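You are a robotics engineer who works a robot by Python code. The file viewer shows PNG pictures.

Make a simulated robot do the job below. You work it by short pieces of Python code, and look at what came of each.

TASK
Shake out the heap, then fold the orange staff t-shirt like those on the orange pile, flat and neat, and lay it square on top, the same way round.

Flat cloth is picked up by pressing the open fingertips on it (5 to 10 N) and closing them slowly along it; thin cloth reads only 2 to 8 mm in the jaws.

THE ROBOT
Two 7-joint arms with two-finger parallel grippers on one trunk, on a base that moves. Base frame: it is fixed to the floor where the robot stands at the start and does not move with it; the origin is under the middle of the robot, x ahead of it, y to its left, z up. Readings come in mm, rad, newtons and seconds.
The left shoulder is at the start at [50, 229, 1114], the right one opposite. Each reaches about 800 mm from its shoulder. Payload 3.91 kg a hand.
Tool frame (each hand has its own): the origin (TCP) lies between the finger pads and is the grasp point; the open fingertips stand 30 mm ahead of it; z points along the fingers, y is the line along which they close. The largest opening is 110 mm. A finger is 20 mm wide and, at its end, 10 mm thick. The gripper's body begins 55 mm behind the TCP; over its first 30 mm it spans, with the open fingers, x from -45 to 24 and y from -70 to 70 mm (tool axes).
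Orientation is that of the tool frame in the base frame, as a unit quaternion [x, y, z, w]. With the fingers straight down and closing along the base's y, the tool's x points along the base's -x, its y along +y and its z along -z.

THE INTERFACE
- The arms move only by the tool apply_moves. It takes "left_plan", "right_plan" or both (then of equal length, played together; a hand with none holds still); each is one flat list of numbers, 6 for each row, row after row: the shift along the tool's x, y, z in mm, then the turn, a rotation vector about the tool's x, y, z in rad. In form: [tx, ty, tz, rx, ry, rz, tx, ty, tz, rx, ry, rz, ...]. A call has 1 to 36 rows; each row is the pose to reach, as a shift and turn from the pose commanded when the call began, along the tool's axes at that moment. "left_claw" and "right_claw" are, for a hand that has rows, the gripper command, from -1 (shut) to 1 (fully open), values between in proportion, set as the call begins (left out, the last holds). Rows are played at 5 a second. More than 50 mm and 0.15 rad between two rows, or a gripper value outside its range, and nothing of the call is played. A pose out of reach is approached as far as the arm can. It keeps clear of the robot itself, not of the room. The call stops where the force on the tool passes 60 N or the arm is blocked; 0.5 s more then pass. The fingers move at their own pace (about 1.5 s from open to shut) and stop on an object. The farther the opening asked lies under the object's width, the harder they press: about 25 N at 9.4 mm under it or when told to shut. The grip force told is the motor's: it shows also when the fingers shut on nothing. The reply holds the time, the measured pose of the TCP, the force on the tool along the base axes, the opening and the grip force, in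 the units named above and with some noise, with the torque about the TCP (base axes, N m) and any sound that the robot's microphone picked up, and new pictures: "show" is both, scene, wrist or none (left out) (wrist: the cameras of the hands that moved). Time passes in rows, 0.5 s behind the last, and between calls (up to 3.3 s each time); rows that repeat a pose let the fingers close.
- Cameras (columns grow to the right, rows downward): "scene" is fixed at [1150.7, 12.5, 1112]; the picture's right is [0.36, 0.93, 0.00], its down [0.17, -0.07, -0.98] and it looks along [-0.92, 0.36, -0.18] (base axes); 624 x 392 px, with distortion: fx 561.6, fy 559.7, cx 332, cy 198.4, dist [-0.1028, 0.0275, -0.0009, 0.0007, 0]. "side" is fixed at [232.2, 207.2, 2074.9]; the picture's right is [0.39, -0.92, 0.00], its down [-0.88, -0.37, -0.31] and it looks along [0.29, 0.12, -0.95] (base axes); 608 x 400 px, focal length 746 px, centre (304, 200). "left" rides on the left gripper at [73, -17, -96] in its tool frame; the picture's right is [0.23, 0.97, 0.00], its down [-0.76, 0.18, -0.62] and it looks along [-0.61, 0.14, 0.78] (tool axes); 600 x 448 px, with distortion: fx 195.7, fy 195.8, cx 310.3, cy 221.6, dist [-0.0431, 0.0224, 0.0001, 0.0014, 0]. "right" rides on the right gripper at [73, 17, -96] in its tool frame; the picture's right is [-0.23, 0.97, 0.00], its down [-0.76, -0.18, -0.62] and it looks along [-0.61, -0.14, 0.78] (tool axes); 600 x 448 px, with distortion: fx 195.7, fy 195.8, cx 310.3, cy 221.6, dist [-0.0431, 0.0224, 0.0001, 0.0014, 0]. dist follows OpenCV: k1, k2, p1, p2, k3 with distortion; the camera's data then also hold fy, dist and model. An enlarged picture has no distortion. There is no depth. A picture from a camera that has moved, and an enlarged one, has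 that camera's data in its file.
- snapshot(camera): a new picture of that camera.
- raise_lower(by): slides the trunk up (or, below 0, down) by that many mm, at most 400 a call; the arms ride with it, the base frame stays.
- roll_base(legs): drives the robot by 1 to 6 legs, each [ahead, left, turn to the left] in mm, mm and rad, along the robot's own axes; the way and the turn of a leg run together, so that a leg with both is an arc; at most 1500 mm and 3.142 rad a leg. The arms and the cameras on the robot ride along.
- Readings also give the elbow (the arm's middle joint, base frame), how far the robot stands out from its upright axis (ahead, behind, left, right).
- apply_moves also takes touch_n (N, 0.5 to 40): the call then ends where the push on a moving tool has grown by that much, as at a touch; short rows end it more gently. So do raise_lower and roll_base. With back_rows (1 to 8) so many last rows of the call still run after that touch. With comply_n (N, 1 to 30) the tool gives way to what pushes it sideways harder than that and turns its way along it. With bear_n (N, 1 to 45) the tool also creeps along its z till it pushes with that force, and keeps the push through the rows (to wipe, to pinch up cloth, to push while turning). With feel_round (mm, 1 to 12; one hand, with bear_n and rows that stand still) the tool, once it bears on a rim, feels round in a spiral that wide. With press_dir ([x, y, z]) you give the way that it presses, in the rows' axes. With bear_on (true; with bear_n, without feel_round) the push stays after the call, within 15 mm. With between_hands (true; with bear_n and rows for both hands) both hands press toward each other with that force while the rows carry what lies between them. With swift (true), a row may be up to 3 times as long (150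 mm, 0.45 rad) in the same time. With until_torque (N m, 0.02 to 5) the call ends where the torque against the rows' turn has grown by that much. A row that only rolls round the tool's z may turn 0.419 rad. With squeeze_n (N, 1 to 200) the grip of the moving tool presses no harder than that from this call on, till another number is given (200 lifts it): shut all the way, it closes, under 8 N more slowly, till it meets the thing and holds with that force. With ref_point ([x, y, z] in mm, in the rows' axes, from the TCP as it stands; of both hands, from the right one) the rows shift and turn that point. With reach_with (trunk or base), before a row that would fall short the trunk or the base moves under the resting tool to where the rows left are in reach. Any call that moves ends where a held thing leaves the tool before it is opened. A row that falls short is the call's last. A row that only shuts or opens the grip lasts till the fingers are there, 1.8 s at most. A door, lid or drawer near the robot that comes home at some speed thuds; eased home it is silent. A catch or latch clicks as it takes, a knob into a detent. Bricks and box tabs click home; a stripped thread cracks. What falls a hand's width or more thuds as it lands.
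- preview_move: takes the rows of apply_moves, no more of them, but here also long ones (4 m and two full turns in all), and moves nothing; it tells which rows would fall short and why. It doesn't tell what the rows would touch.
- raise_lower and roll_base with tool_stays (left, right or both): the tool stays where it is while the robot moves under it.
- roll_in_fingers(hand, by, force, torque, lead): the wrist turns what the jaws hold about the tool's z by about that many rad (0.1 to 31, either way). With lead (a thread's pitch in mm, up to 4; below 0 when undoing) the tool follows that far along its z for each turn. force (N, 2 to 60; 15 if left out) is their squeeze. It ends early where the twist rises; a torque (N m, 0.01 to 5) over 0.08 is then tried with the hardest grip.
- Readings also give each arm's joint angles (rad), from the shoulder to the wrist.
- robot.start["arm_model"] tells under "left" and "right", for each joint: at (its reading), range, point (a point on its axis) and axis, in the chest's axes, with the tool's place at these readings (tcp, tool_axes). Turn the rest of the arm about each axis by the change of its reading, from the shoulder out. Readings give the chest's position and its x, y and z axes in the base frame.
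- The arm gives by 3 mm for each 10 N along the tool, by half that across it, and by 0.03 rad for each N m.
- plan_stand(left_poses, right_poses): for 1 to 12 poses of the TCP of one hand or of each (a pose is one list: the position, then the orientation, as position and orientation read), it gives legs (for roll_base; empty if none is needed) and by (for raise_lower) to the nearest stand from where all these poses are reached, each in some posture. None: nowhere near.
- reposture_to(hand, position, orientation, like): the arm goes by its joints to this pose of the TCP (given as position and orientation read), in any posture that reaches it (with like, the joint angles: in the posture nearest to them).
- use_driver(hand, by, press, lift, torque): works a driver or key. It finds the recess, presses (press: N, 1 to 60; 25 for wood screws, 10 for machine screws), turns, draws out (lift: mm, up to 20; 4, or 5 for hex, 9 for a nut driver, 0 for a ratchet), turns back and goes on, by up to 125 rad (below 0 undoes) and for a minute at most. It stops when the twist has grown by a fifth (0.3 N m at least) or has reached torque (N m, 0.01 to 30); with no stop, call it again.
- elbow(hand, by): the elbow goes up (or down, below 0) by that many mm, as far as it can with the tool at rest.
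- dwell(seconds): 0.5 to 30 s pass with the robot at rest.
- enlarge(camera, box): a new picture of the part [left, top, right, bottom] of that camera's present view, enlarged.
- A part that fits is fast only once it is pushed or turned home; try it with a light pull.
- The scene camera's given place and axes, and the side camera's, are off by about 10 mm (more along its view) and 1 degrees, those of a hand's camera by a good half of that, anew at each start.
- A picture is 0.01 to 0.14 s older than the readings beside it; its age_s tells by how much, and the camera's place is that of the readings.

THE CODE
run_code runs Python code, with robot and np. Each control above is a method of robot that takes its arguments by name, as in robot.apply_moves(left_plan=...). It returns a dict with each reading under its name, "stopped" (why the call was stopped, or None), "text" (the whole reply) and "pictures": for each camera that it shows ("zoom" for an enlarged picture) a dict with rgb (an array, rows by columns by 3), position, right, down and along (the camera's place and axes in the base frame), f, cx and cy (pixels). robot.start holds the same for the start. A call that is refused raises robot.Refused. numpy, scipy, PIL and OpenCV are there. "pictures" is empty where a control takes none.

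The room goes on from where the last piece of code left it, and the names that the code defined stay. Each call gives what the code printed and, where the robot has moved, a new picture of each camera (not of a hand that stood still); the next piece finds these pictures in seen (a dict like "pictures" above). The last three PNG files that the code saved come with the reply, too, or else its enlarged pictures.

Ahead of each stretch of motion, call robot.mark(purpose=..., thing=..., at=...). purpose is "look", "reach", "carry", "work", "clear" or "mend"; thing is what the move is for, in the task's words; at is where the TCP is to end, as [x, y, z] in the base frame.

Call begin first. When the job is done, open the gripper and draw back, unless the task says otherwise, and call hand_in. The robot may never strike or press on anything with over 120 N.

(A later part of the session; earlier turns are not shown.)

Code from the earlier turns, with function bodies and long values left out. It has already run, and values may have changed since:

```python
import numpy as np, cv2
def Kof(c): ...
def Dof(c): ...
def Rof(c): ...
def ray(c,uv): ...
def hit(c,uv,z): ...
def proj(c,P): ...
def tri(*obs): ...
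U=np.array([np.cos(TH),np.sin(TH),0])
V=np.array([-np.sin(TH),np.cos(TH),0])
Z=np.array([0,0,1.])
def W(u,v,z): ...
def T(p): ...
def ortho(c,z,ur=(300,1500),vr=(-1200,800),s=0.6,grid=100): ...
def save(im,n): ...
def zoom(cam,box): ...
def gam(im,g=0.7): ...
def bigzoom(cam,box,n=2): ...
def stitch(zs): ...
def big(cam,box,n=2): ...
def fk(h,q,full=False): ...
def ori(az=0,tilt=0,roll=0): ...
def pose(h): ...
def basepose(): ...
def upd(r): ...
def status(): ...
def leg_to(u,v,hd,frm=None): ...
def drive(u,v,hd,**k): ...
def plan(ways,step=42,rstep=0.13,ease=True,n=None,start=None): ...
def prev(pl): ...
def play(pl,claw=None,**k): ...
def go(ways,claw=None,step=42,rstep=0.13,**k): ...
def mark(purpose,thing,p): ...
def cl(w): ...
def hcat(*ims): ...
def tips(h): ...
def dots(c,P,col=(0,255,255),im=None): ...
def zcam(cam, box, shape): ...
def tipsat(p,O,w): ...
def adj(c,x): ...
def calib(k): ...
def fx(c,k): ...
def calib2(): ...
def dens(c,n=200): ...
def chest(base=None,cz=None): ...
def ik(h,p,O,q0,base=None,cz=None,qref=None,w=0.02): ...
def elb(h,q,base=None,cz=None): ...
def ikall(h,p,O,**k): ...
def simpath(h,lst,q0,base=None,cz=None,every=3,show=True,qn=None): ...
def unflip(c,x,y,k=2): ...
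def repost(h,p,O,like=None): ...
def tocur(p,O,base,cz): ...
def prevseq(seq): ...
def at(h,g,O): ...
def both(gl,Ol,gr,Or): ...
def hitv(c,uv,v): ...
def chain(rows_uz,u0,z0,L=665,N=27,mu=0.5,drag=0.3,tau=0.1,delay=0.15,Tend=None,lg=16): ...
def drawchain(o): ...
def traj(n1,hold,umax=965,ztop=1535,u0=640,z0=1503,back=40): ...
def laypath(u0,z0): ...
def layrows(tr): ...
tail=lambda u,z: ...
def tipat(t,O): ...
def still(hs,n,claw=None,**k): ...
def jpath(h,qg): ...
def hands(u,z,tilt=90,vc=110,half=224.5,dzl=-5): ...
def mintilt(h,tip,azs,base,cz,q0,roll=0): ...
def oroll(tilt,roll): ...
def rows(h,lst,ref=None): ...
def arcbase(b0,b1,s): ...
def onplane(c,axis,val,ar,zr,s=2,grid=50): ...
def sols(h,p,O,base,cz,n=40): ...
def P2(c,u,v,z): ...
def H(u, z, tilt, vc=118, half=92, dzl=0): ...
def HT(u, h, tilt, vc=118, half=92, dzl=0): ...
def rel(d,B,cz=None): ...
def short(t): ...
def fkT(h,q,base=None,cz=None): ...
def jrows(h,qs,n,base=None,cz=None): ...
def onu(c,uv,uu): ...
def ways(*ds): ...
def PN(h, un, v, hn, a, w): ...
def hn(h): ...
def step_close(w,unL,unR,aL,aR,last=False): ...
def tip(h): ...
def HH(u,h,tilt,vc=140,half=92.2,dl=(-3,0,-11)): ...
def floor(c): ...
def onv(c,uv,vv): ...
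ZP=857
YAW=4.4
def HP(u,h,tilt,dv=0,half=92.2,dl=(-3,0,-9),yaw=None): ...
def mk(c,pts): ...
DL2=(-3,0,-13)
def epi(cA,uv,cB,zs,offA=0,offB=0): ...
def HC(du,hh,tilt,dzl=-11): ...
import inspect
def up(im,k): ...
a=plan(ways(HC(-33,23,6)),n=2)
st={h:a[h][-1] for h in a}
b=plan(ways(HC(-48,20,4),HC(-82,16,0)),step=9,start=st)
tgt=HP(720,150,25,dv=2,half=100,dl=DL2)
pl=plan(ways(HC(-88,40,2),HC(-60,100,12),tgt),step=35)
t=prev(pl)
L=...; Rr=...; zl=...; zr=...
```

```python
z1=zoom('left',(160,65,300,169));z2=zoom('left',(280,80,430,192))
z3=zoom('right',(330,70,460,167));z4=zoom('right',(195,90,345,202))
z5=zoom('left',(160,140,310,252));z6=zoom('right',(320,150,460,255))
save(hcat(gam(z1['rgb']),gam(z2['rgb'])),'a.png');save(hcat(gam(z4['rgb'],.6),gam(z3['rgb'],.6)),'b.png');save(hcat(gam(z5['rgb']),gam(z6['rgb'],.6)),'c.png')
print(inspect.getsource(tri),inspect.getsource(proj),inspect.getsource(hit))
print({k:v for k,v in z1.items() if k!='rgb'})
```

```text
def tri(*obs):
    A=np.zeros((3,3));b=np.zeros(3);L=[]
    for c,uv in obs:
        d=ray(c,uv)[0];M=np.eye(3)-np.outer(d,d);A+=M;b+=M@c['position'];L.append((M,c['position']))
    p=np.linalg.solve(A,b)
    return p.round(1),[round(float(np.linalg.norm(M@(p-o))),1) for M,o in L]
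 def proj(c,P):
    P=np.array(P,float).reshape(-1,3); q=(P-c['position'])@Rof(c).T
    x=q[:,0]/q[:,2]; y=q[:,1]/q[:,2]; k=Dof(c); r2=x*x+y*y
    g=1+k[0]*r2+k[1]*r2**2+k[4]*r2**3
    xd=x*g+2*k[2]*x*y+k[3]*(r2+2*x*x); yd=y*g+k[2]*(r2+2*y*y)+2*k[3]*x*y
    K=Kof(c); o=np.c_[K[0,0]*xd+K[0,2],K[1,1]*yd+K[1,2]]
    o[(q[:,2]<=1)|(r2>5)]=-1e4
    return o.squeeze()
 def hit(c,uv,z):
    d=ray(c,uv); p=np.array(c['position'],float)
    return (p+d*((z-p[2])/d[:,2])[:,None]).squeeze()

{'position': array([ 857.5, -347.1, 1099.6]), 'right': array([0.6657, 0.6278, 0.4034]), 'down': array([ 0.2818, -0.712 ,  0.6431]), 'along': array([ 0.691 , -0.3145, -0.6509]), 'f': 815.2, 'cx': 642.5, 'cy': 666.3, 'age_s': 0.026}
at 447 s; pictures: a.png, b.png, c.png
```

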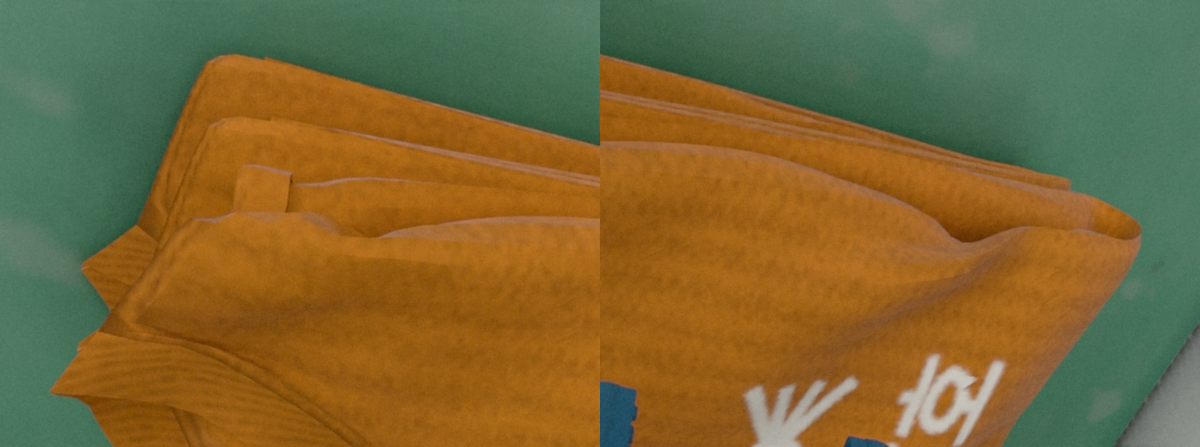

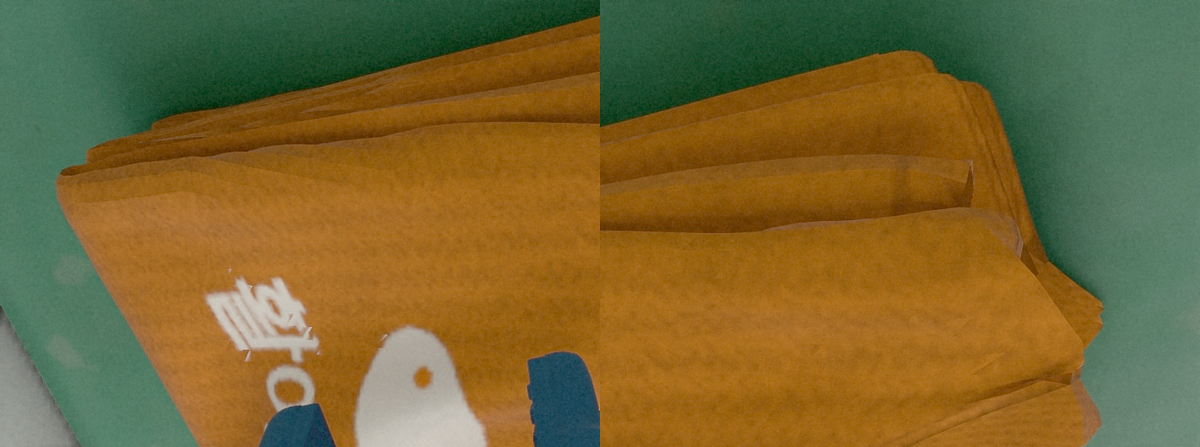

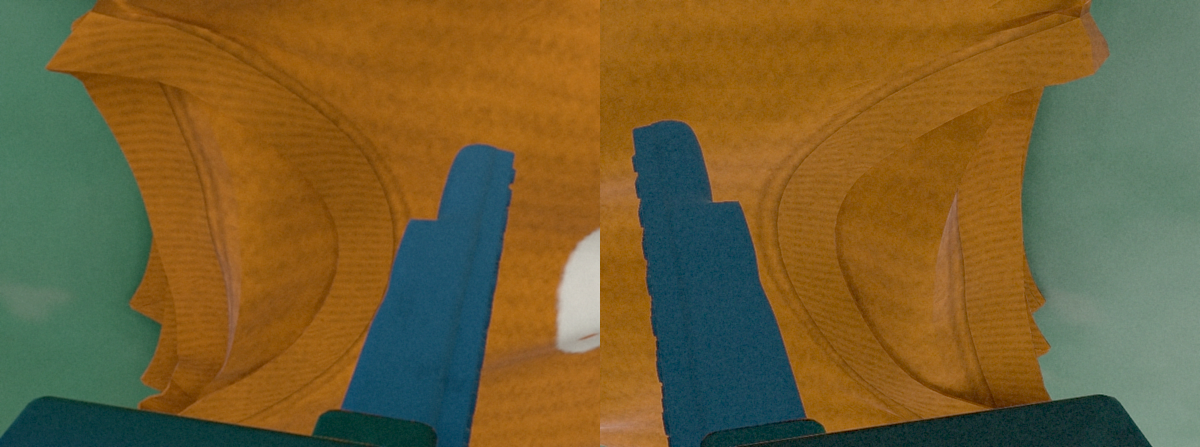

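```python
def corr(c,d):
    c=dict(c);c['position']=np.array(c['position'],float)+d[0]*U+d[1]*V+d[2]*Z;return c
zlc=corr(zl,(3,0,13));z1c=corr(z1,(3,0,13));z2c=corr(z2,(3,0,13));z5c=corr(z5,(3,0,13));Lc=corr(L,(3,0,13))
pairs={'tail1':((256,176),(376,289)),'tail2':((274,174),(361,285)),'tail3':((293,172),(347,282)),'tail4':((308,171),(333,281)),'eye':((236,269),(342,189)),'tailroot':((270,201),(352,256))}
for k,(a,b) in pairs.items():
    p,e=tri((zlc,a),(zr,b));print(k,T(p).round(1),e)
p,e=tri((z5c,(337,240)),(z6,(237,222)));print('collar front',T(p).round(1),e)
p,e=tri((z5c,(395,235)),(z6,(177,205)));print('collar front seam',T(p).round(1),e)
save(hcat(up(gam(zl['rgb']),1.6),up(gam(zr['rgb'],.6),1.6)),'a.png')
```

```text
tail1 [ 789.1 -776.   899.9] [1.4, 1.4]
tail2 [ 805.5 -774.4  897.3] [1.5, 1.5]
tail3 [ 822.3 -772.1  895.4] [0.8, 0.8]
tail4 [ 837.1 -770.3  895.5] [1.7, 1.7]
eye [ 807.6 -871.9  892. ] [1.2, 1.2]
tailroot [ 814.9 -801.1  890.2] [0.1, 0.1]
collar front [ 699.8 -837.6  867.7] [1.1, 1.1]
collar front seam [ 722.3 -838.4  862.4] [0.8, 0.8]
at 447 s; pictures: a.png
```

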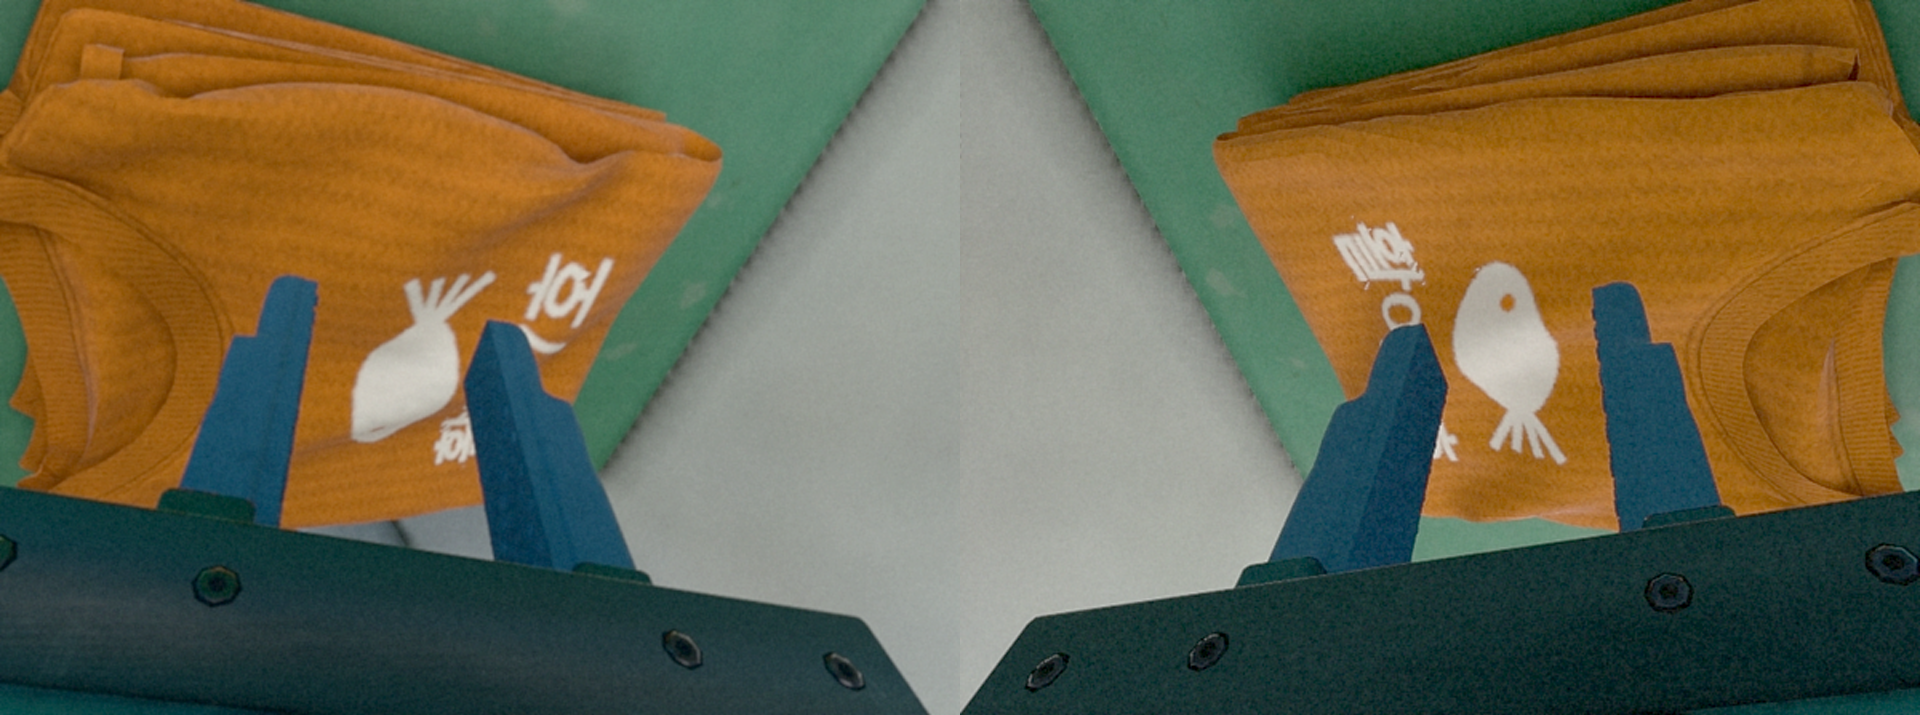

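```python
def zavg(cam,box,n=3):
    zs=[zoom(cam,box) for i in range(n)];z=dict(zs[0]);z['rgb']=np.mean([q['rgb'].astype(np.float32) for q in zs],0).astype(np.float32);return z
def tiles(cam,x0,y0,nx,ny,w=120,h=90,ov=10,n=2):
    return [zavg(cam,(x0+i*(w-ov),y0+j*(h-ov),x0+i*(w-ov)+w,y0+j*(h-ov)+h),n) for i in range(nx) for j in range(ny)]
import time;t0=time.time()
TL=[corr(z,(3,0,13)) for z in tiles('left',170,90,2,2,w=132,h=98,n=2)]
TR=tiles('right',200,100,2,2,w=128,h=95,n=2)
print(time.time()-t0)
def feat(z):
    rgb=z['rgb'];g=np.log(rgb[...,0]+rgb[...,1]+5)
    m=((rgb[...,0]>1.35*rgb[...,1])&(rgb[...,0]>1.8*rgb[...,2])).astype(np.uint8);m=cv2.erode(m,np.ones((7,7),np.uint8)).astype(np.float32)
    a=cv2.GaussianBlur(g*m,(0,0),1.3)/(cv2.GaussianBlur(m,(0,0),1.3)+1e-6);b=cv2.GaussianBlur(g*m,(0,0),6)/(cv2.GaussianBlur(m,(0,0),6)+1e-6)
    f=np.clip(a-b,-0.03,0.03)*m
    return f.astype(np.float32),m
FL=[feat(z) for z in TL];FR=[feat(z) for z in TR]
def sweep(TA,FA,TB,FB,zs,ur=(610,1000),vr=(-980,-670),s=1.0,sig=9):
    us=np.arange(ur[1],ur[0],-1/s); vs=np.arange(vr[1],vr[0],-1/s);uu,vv=np.meshgrid(us,vs,indexing='ij')
    out=[];ex=None
    for z in zs:
        Pw=(uu[...,None]*U+vv[...,None]*V+z*Z).reshape(-1,3);ims=[]
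        for TT,FF in((TA,FA),(TB,FB)):
            a=0;m=0
            for c,(f,mm) in zip(TT,FF):
                px=proj(c,Pw).reshape(*uu.shape,2).astype(np.float32)
                a=a+cv2.remap(f,px[...,0],px[...,1],cv2.INTER_LINEAR);m=m+cv2.remap(mm,px[...,0],px[...,1],cv2.INTER_LINEAR)
            ims.append((a/np.maximum(m,1),np.minimum(m,1)))
        (a,ma),(b,mb)=ims;m=ma*mb;G=lambda x:cv2.GaussianBlur(x,(0,0),sig*s)
        out.append(G(a*b*m)/np.sqrt(G(a*a*m)*G(b*b*m)+1e-14)*(G(m)>0.4))
        if abs(z-890)<0.6: ex=(a,b)
    return np.array(out),ex
zs=np.arange(855,925,1.0)
C,ex=sweep(TL,FL,TR,FR,zs)
H=zs[C.argmax(0)];Q=C.max(0)
im=cv2.applyColorMap(np.clip((H-855)/70*255,0,255).astype(np.uint8),cv2.COLORMAP_JET)[...,::-1].copy();im[Q<0.3]=0
v=lambda a:np.repeat(np.clip(128+a*4000,0,255).astype(np.uint8)[...,None],3,2)
save(up(hcat(v(ex[0]),v(ex[1]),im),2),'a.png')
```

```text
7.591890573501587
at 447 s; pictures: a.png
```

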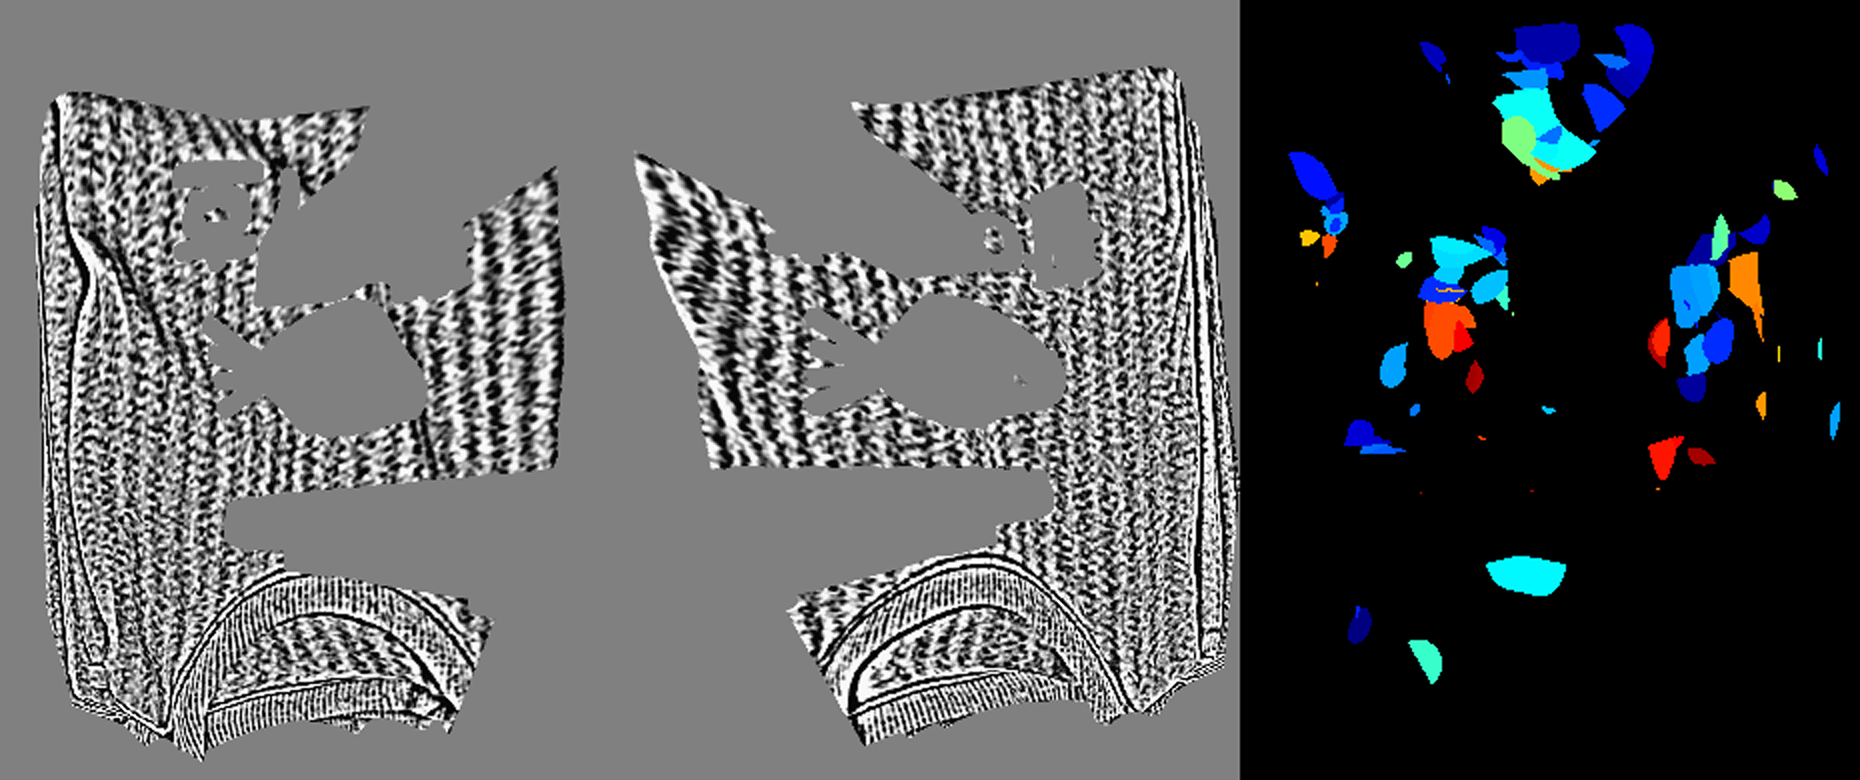

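```python
TL0,FL0,TR0,FR0=TL,FL,TR,FR;L0,R0=Lc,Rr
tgt=HP(785,100,15,dv=4,half=100,dl=DL2)
pl=plan(ways(tgt),step=30)
t=prev(pl);print(len(pl['left']),t[:200])
if 'every row' in t:
    mark('reach','folded orange t-shirt, to pat it flat',HP(785,40,5,dv=4,half=100,dl=DL2)['left'][0])
    r=play(pl,claw={'left':cl(66),'right':cl(66)})
    status()
```

```text
4 every row is in reach
left [ 766.6 -730.8  972.9] z [ 0.26  0.02 -0.97] y [0.96 0.07 0.26] F [ 0.1 -0.4  0.1] w 65.9 gf 0.0 q [ 1.21  0.34 -1.37  1.53  0.98 -1.54 -0.35] elb [ 578. -468. 1145.]
right [ 784.2 -930.4  985.9] z [ 0.26  0.02 -0.97] y [-0.96 -0.07 -0.26] F [ 0.1 -0.  -0.5] w 65.9 gf 0.0 q [ 1.26  0.6  -1.38  1.6   1.12 -1.42 -0.67] elb [  549. -1170.  1169.]
base [ 2.449e+02 -7.839e+02 -3.000e-01] chest z 1246.3 stopped None t 448.2
at 448 s; pictures: scene, right, left, side
```

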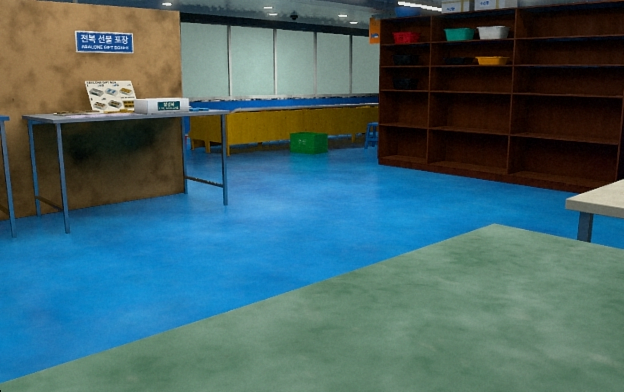

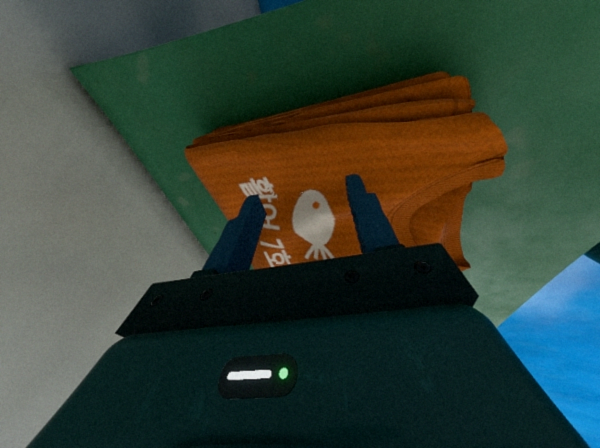

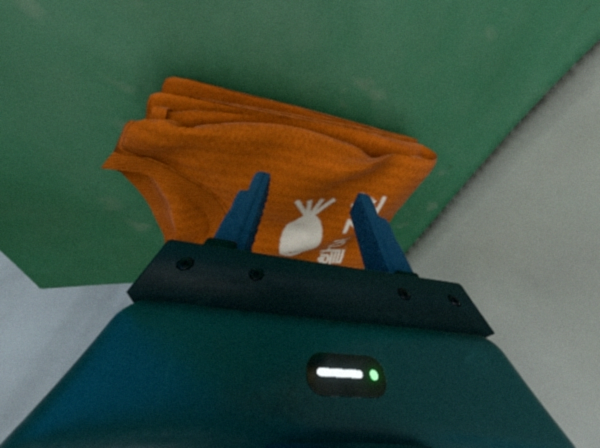

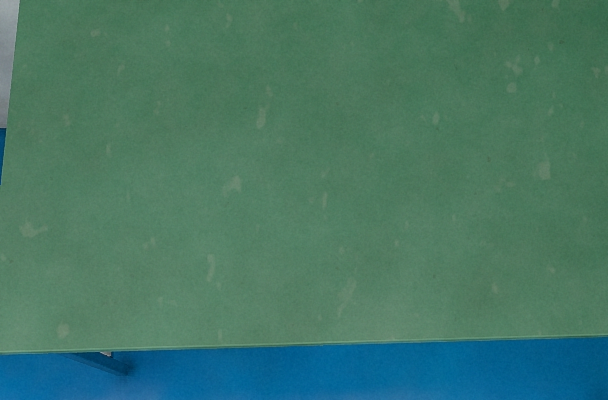

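```python
TL1=[corr(z,(3,0,13)) for z in tiles('left',100,100,3,2,w=120,h=90,n=3)]
TR1=tiles('right',180,100,3,2,w=120,h=90,n=3)
FL1=[feat(z) for z in TL1];FR1=[feat(z) for z in TR1]
zs=np.arange(850,930,1.5)
def hmap(C,thr=0.2):
    H=zs[C.argmax(0)];Q=C.max(0)
    im=cv2.applyColorMap(np.clip((H-850)/80*255,0,255).astype(np.uint8),cv2.COLORMAP_JET)[...,::-1].copy();im[Q<thr]=0
    im=cv2.resize(im,None,fx=2.2,fy=2.2,interpolation=cv2.INTER_NEAREST)
    for i in range(15,H.shape[0],25):
        for j in range(10,H.shape[1],22):
            if Q[i,j]>thr: cv2.putText(im,str(int(H[i,j]-857)),(int(j*2.2)-8,int(i*2.2)+4),0,0.45,(0,0,0),1)
    for u in range(650,1000,50): cv2.putText(im,str(u),(0,int((1000-u)*2.2)),0,0.4,(255,255,255),1)
    for v in range(-950,-670,50): cv2.putText(im,str(v),(int((-670-v)*2.2)-15,12),0,0.4,(255,255,255),1)
    return im
CL,_=sweep(TL0,FL0,TL1,FL1,zs,sig=8);CR,_=sweep(TR0,FR0,TR1,FR1,zs,sig=8)
save(hcat(hmap(CL),hmap(CR)),'a.png')
```

```text
at 448 s; pictures: a.png
```

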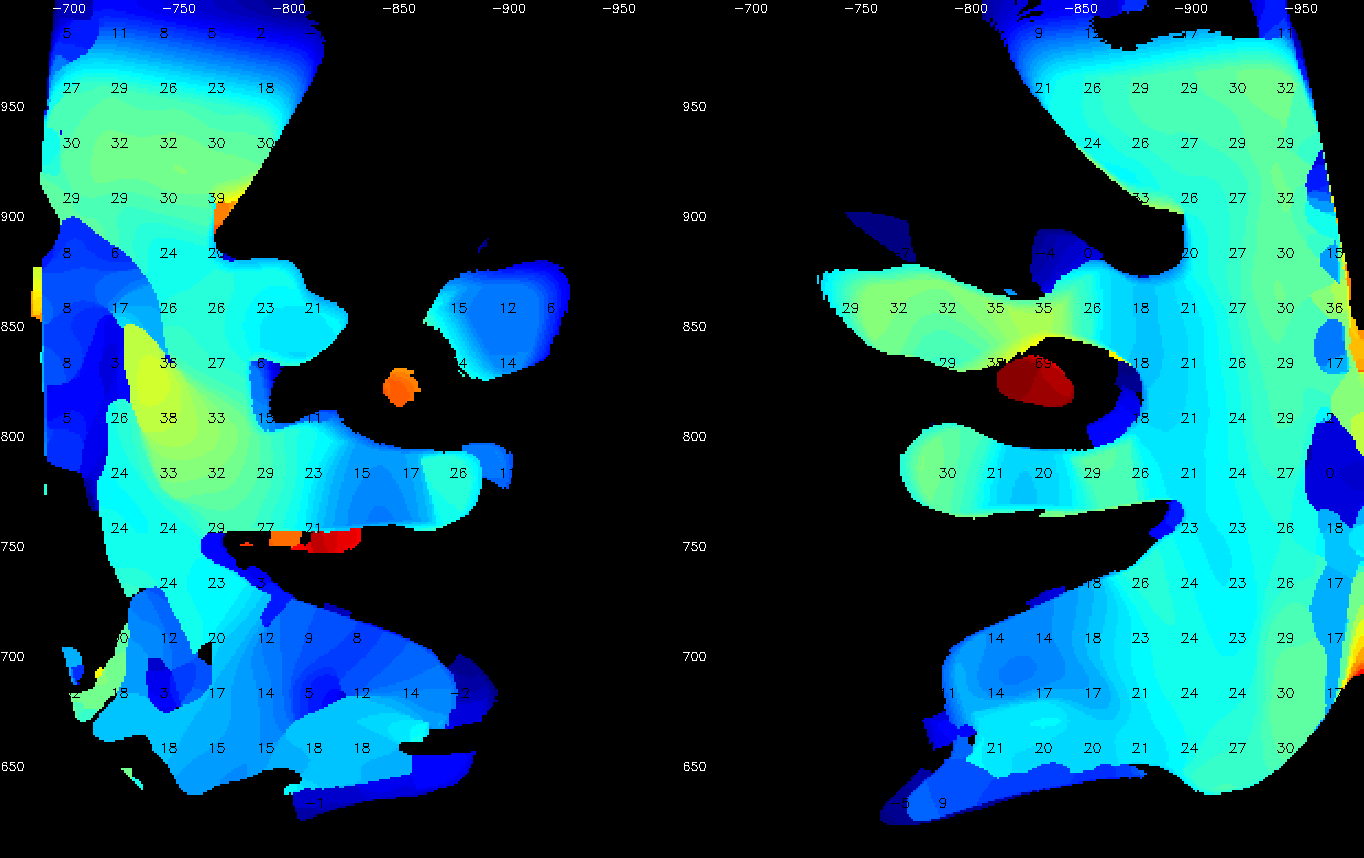

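```python
def LP(u,v,h,tilt): return tipat((u-3,v,ZP+h-13),ori(YAW,tilt,90))
p0=pose('left')
a=plan({'left':[LP(806,-744,52,5)]},step=25)
t=prev(a);print(t[:100])
mark('work','bulge on the folded orange t-shirt',LP(808,-745,12,0)[0])
play(a,claw={'left':cl(36)})
b=plan({'left':[LP(808,-745,10,0)]},step=6,ease=False)
r=play(b,touch_n=4)
status();print(tip('left'))
zl=zoom('left',(170,90,470,314));save(gam(zl['rgb']),'a.png')
```

```text
every row is in reach
STOP stopped in row 7 (left hand): the force on the tool changed by as much as was asked; the commanded pose now lies on the row's line, as far along as the tool got
left [ 804.2 -745.3  891.8] z [ 0.01  0.   -1.  ] y [1.   0.08 0.01] F [ 0.5 -0.   2.4] w 35.9 gf 0.2 q [ 1.15  0.09 -1.34  0.91  1.12 -1.45 -0.69] elb [ 583. -545. 1125.]
right [ 783.9 -930.3  986.3] z [ 0.26  0.02 -0.97] y [-0.96 -0.07 -0.26] F [ 0.2  0.  -0.6] w 65.9 gf 0.1 q [ 1.26  0.6  -1.38  1.6   1.12 -1.42 -0.67] elb [  549. -1170.  1169.]
base [ 2.449e+02 -7.839e+02 -3.000e-01] chest z 1246.3 stopped stopped in row 7 (left hand): the force on the tool changed by as much as was asked; the commanded pose now lies on the row's line, as far along as the tool got t 451.7
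[ 804.60695946 -745.1953753   861.80239968]
at 452 s; pictures: scene, left, side, a.png
```

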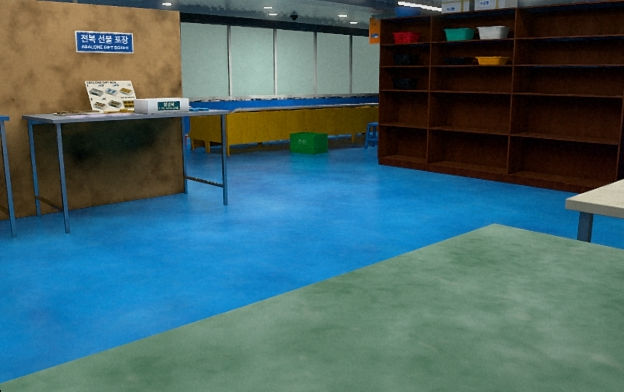

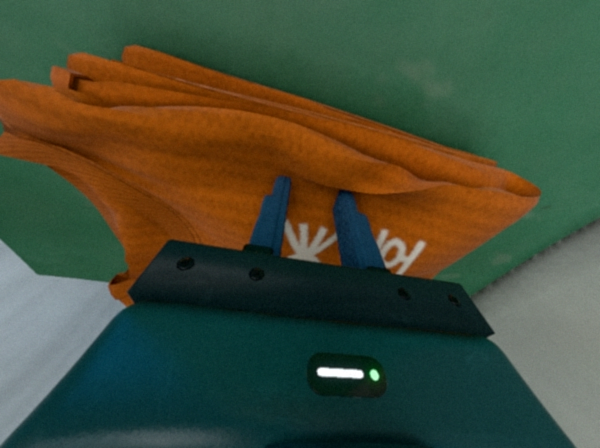

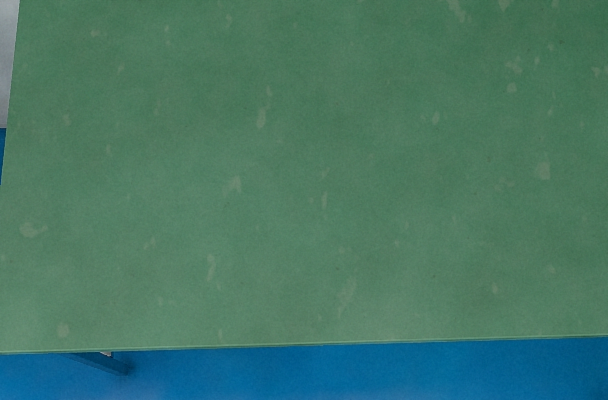

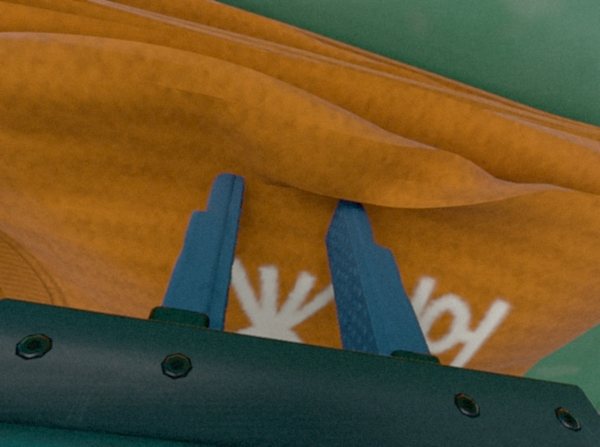

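```python
pl=plan({'left':[LP(808,-741,24,0),LP(806,-715,24,0),LP(804,-685,22,0)]},step=8)
st={'left':pl['left'][-1]}
tgt=HP(785,100,15,dv=4,half=100,dl=DL2)
b=plan({'left':[LP(800,-680,55,5),tgt['left']]},step=30,start=st)
t=prev({'left':pl['left']+b['left']});print(t[:100],len(pl['left']),len(b['left']))
mark('work','left edge of the folded orange t-shirt',LP(804,-685,22,0)[0])
play({'left':pl['left']+b['left']})
status()
TL2=[corr(z,(3,0,13)) for z in tiles('left',100,100,3,2,w=120,h=90,n=3)];FL2=[feat(z) for z in TL2]
zl=zoom('left',(90,60,450,329));save(gam(zl['rgb']),'a.png')
```

```text
every row is in reach 10 5
left [ 766.3 -730.6  971.5] z [ 0.26  0.02 -0.97] y [0.96 0.07 0.26] F [ 0.3 -0.3 -0.4] w 35.9 gf 0.0 q [ 1.19  0.34 -1.35  1.54  0.96 -1.55 -0.36] elb [ 576. -469. 1140.]
right [ 784.2 -930.2  986.2] z [ 0.26  0.02 -0.97] y [-0.96 -0.07 -0.26] F [ 0.1  0.  -0.6] w 65.9 gf 0.0 q [ 1.26  0.6  -1.38  1.6   1.12 -1.42 -0.67] elb [  549. -1170.  1170.]
base [ 2.449e+02 -7.839e+02 -3.000e-01] chest z 1247.2 stopped None t 455.8
at 456 s; pictures: scene, left, side, a.png
```

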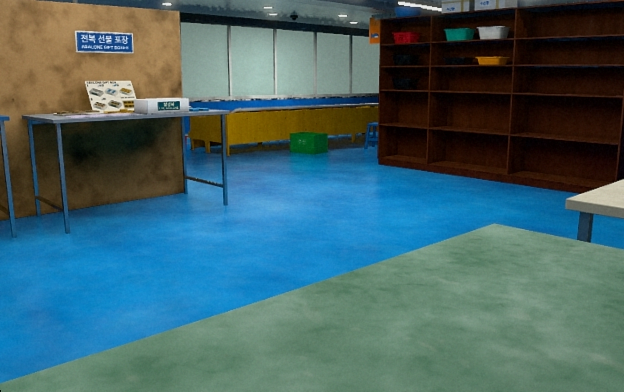

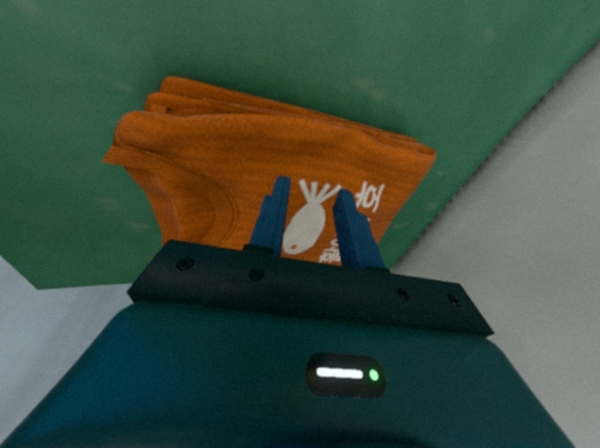

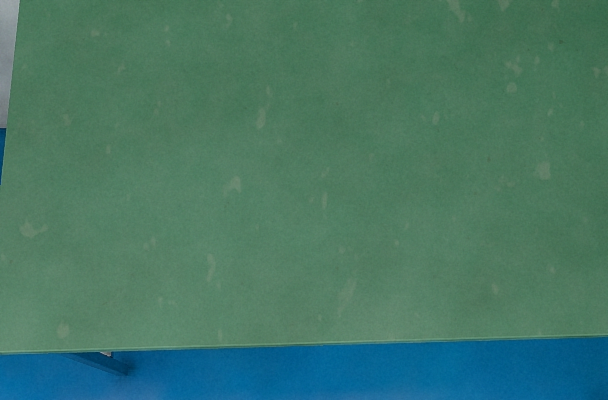

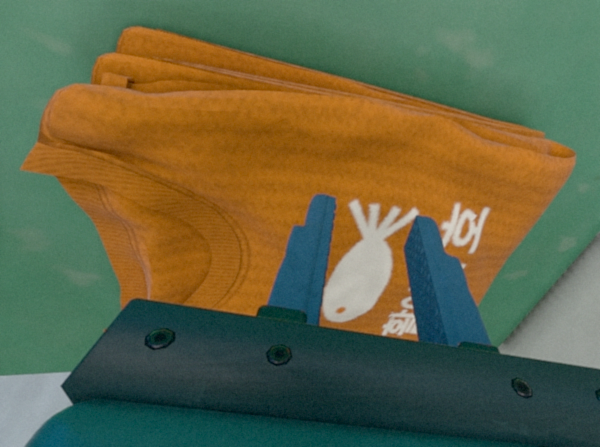

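```python
L=robot.snapshot(camera='left')['pictures']['left'];Rr=robot.snapshot(camera='right')['pictures']['right']
TR2=tiles('right',180,100,3,2,w=120,h=90,n=3);FR2=[feat(z) for z in TR2]
zr=zoom('right',(160,50,520,319));zl=zoom('left',(90,60,450,329))
save(hcat(up(gam(zl['rgb']),1.5),up(gam(zr['rgb'],.6),1.5)),'a.png')
save(hcat(gam(ortho(corr(zl,(3,0,13)),884,ur=(580,1040),vr=(-1010,-650),s=1.6,grid=50)),gam(ortho(zr,884,ur=(580,1040),vr=(-1010,-650),s=1.6,grid=50),0.6)),'b.png')
```

```text
at 456 s; pictures: a.png, b.png
```

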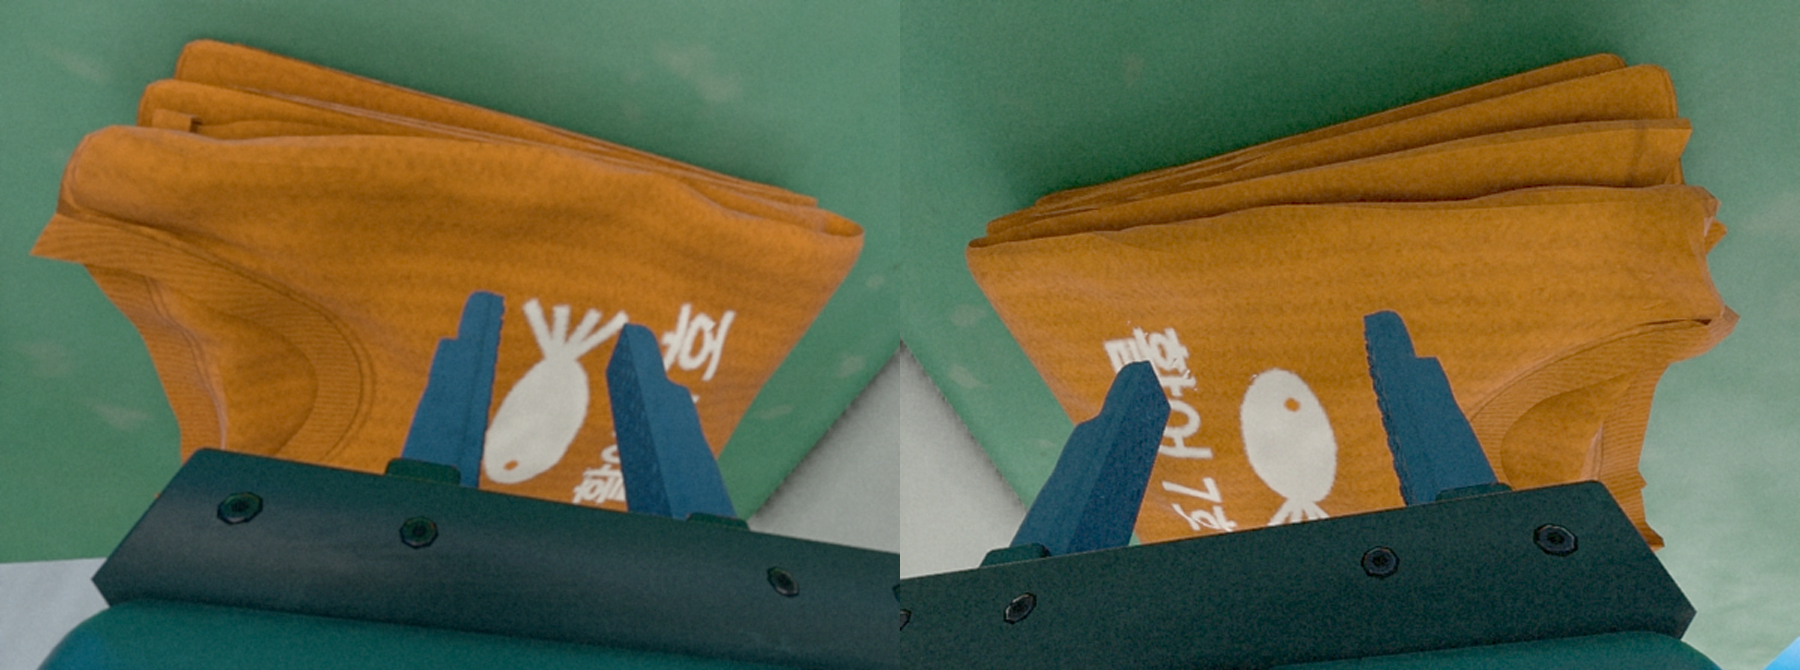

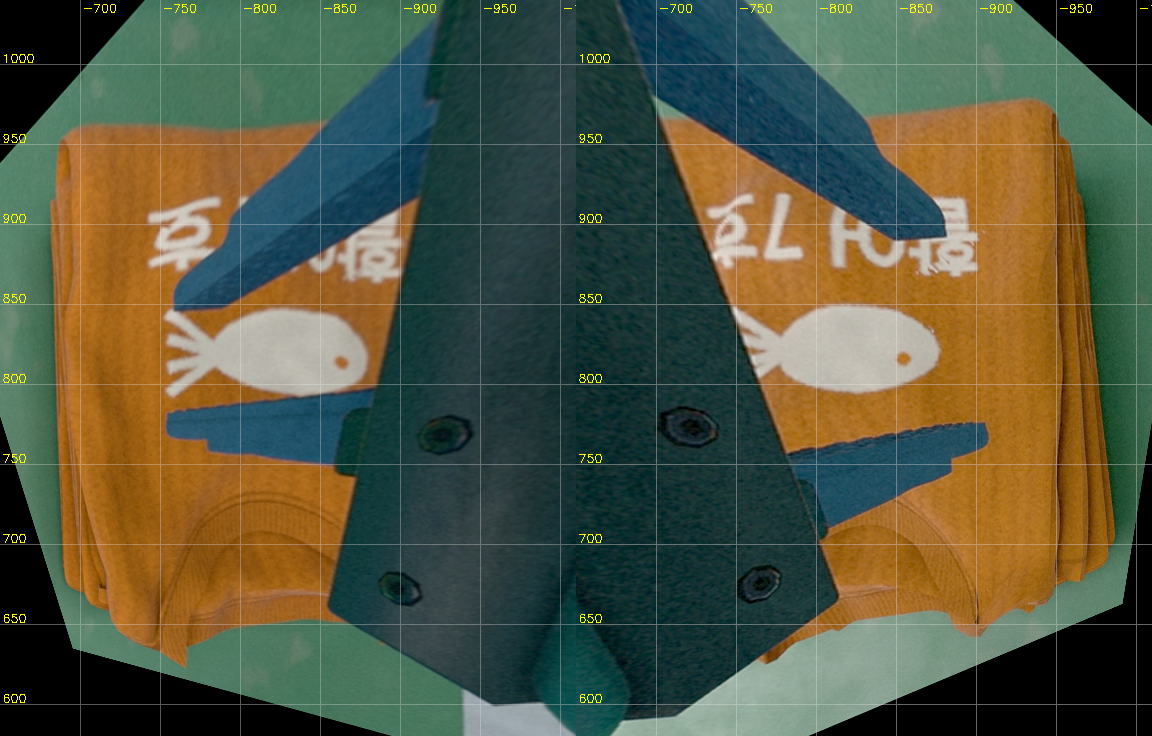

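```python
z1=zavg('right',(420,85,530,195),3);z2=zavg('left',(95,85,205,195),3)
z3=zavg('right',(175,100,295,190),3);z4=zavg('left',(330,110,450,200),3)
u8=lambda z,g:gam(np.clip(z['rgb'],0,255).astype(np.uint8),g)
save(hcat(up(u8(z2,.7),1.5),up(u8(z1,.6),1.5)),'a.png');save(hcat(up(u8(z4,.7),1.3),up(u8(z3,.6),1.3)),'b.png')
```

```text
at 456 s; pictures: a.png, b.png
```

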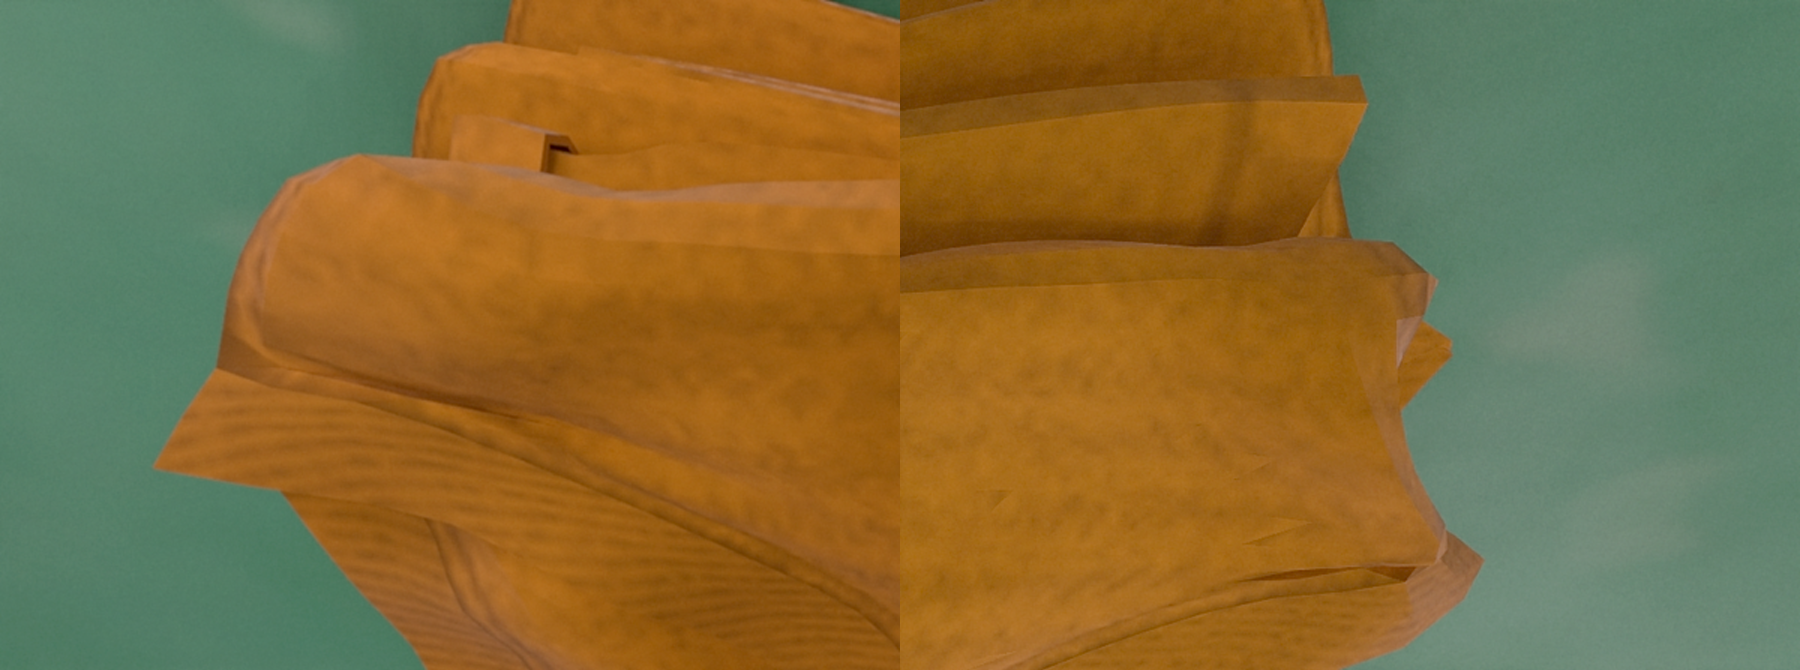

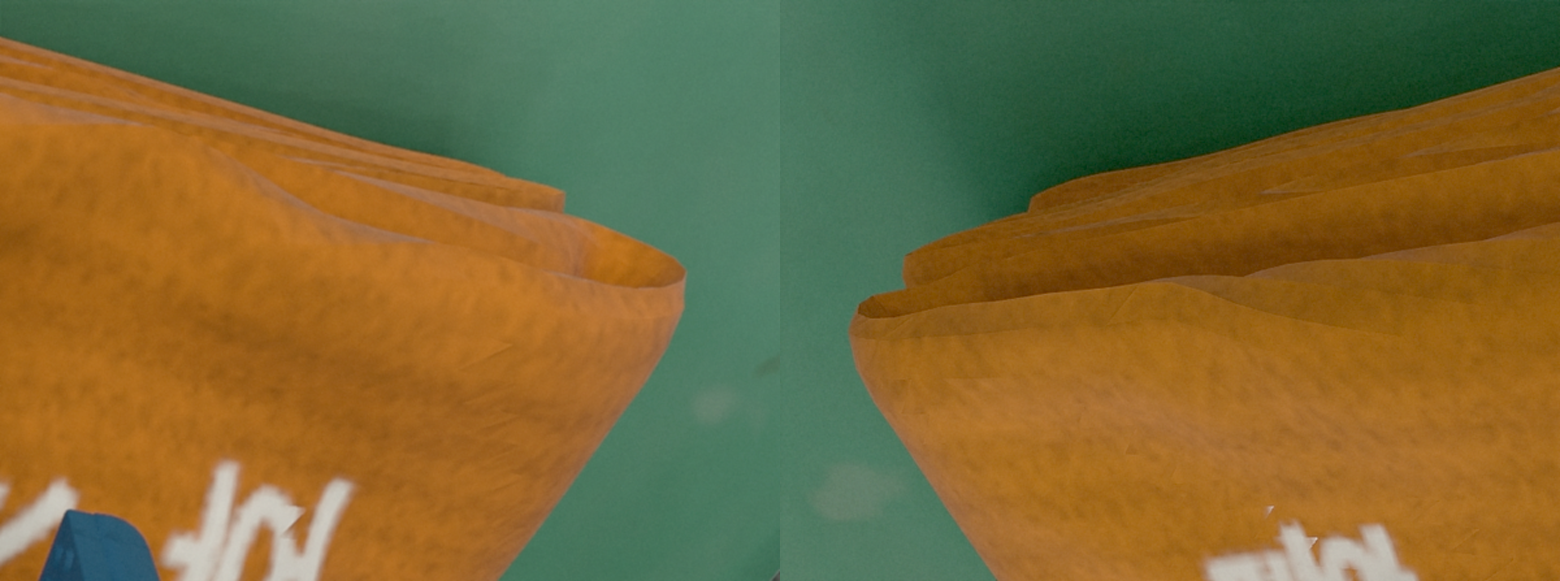

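```python
for tgt in (HP(650,230,35,dv=20,half=150,dl=DL2),HP(680,230,30,dv=15,half=130,dl=DL2),HP(700,200,30,dv=10,half=120,dl=DL2)):
    pl=plan(ways(tgt),step=40);t=prev(pl);print(len(pl['left']),t[:200])
    if 'every row' in t:
        mark('clear','folded orange t-shirt on the pile',tgt['left'][0])
        play(pl,claw={'left':1,'right':1});break
status()
L=robot.snapshot(camera='left')['pictures']['left'];Rr=robot.snapshot(camera='right')['pictures']['right']
def boxof(c,m=12):
    P=np.array([W(u,v,z) for u in(615,995) for v in(-985,-680) for z in(802,890)]);px=proj(c,P)
    a=px.min(0)-m;b=px.max(0)+m;return (max(0,a[0]),max(0,a[1]),min(600,b[0]),min(448,b[1]))
zl=zavg('left',boxof(L),3);zr=zavg('right',boxof(Rr),3)
save(hcat(up(u8(zl,.7),1.5),up(u8(zr,.6),1.5)),'a.png')
```

```text
7 every row is in reach
left [ 619.4 -676.9 1099.7] z [ 0.57  0.05 -0.82] y [0.82 0.06 0.57] F [ 0.2 -0.6 -0.6] w 109.9 gf 0.1 q [ 1.51  0.62 -1.48  2.42  0.98 -1.81  0.22] elb [ 561. -390. 1233.]
right [ 644.9 -976.3 1111.4] z [ 0.57  0.04 -0.82] y [-0.82 -0.06 -0.57] F [ 0.3 -0.1 -0.3] w 109.9 gf 0.0 q [ 1.35  1.05 -1.24  2.45  1.02 -1.56 -0.32] elb [  460. -1271.  1216.]
base [ 2.449e+02 -7.839e+02 -3.000e-01] chest z 1247.3 stopped None t 457.7
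at 458 s; pictures: scene, right, left, side, a.png
```

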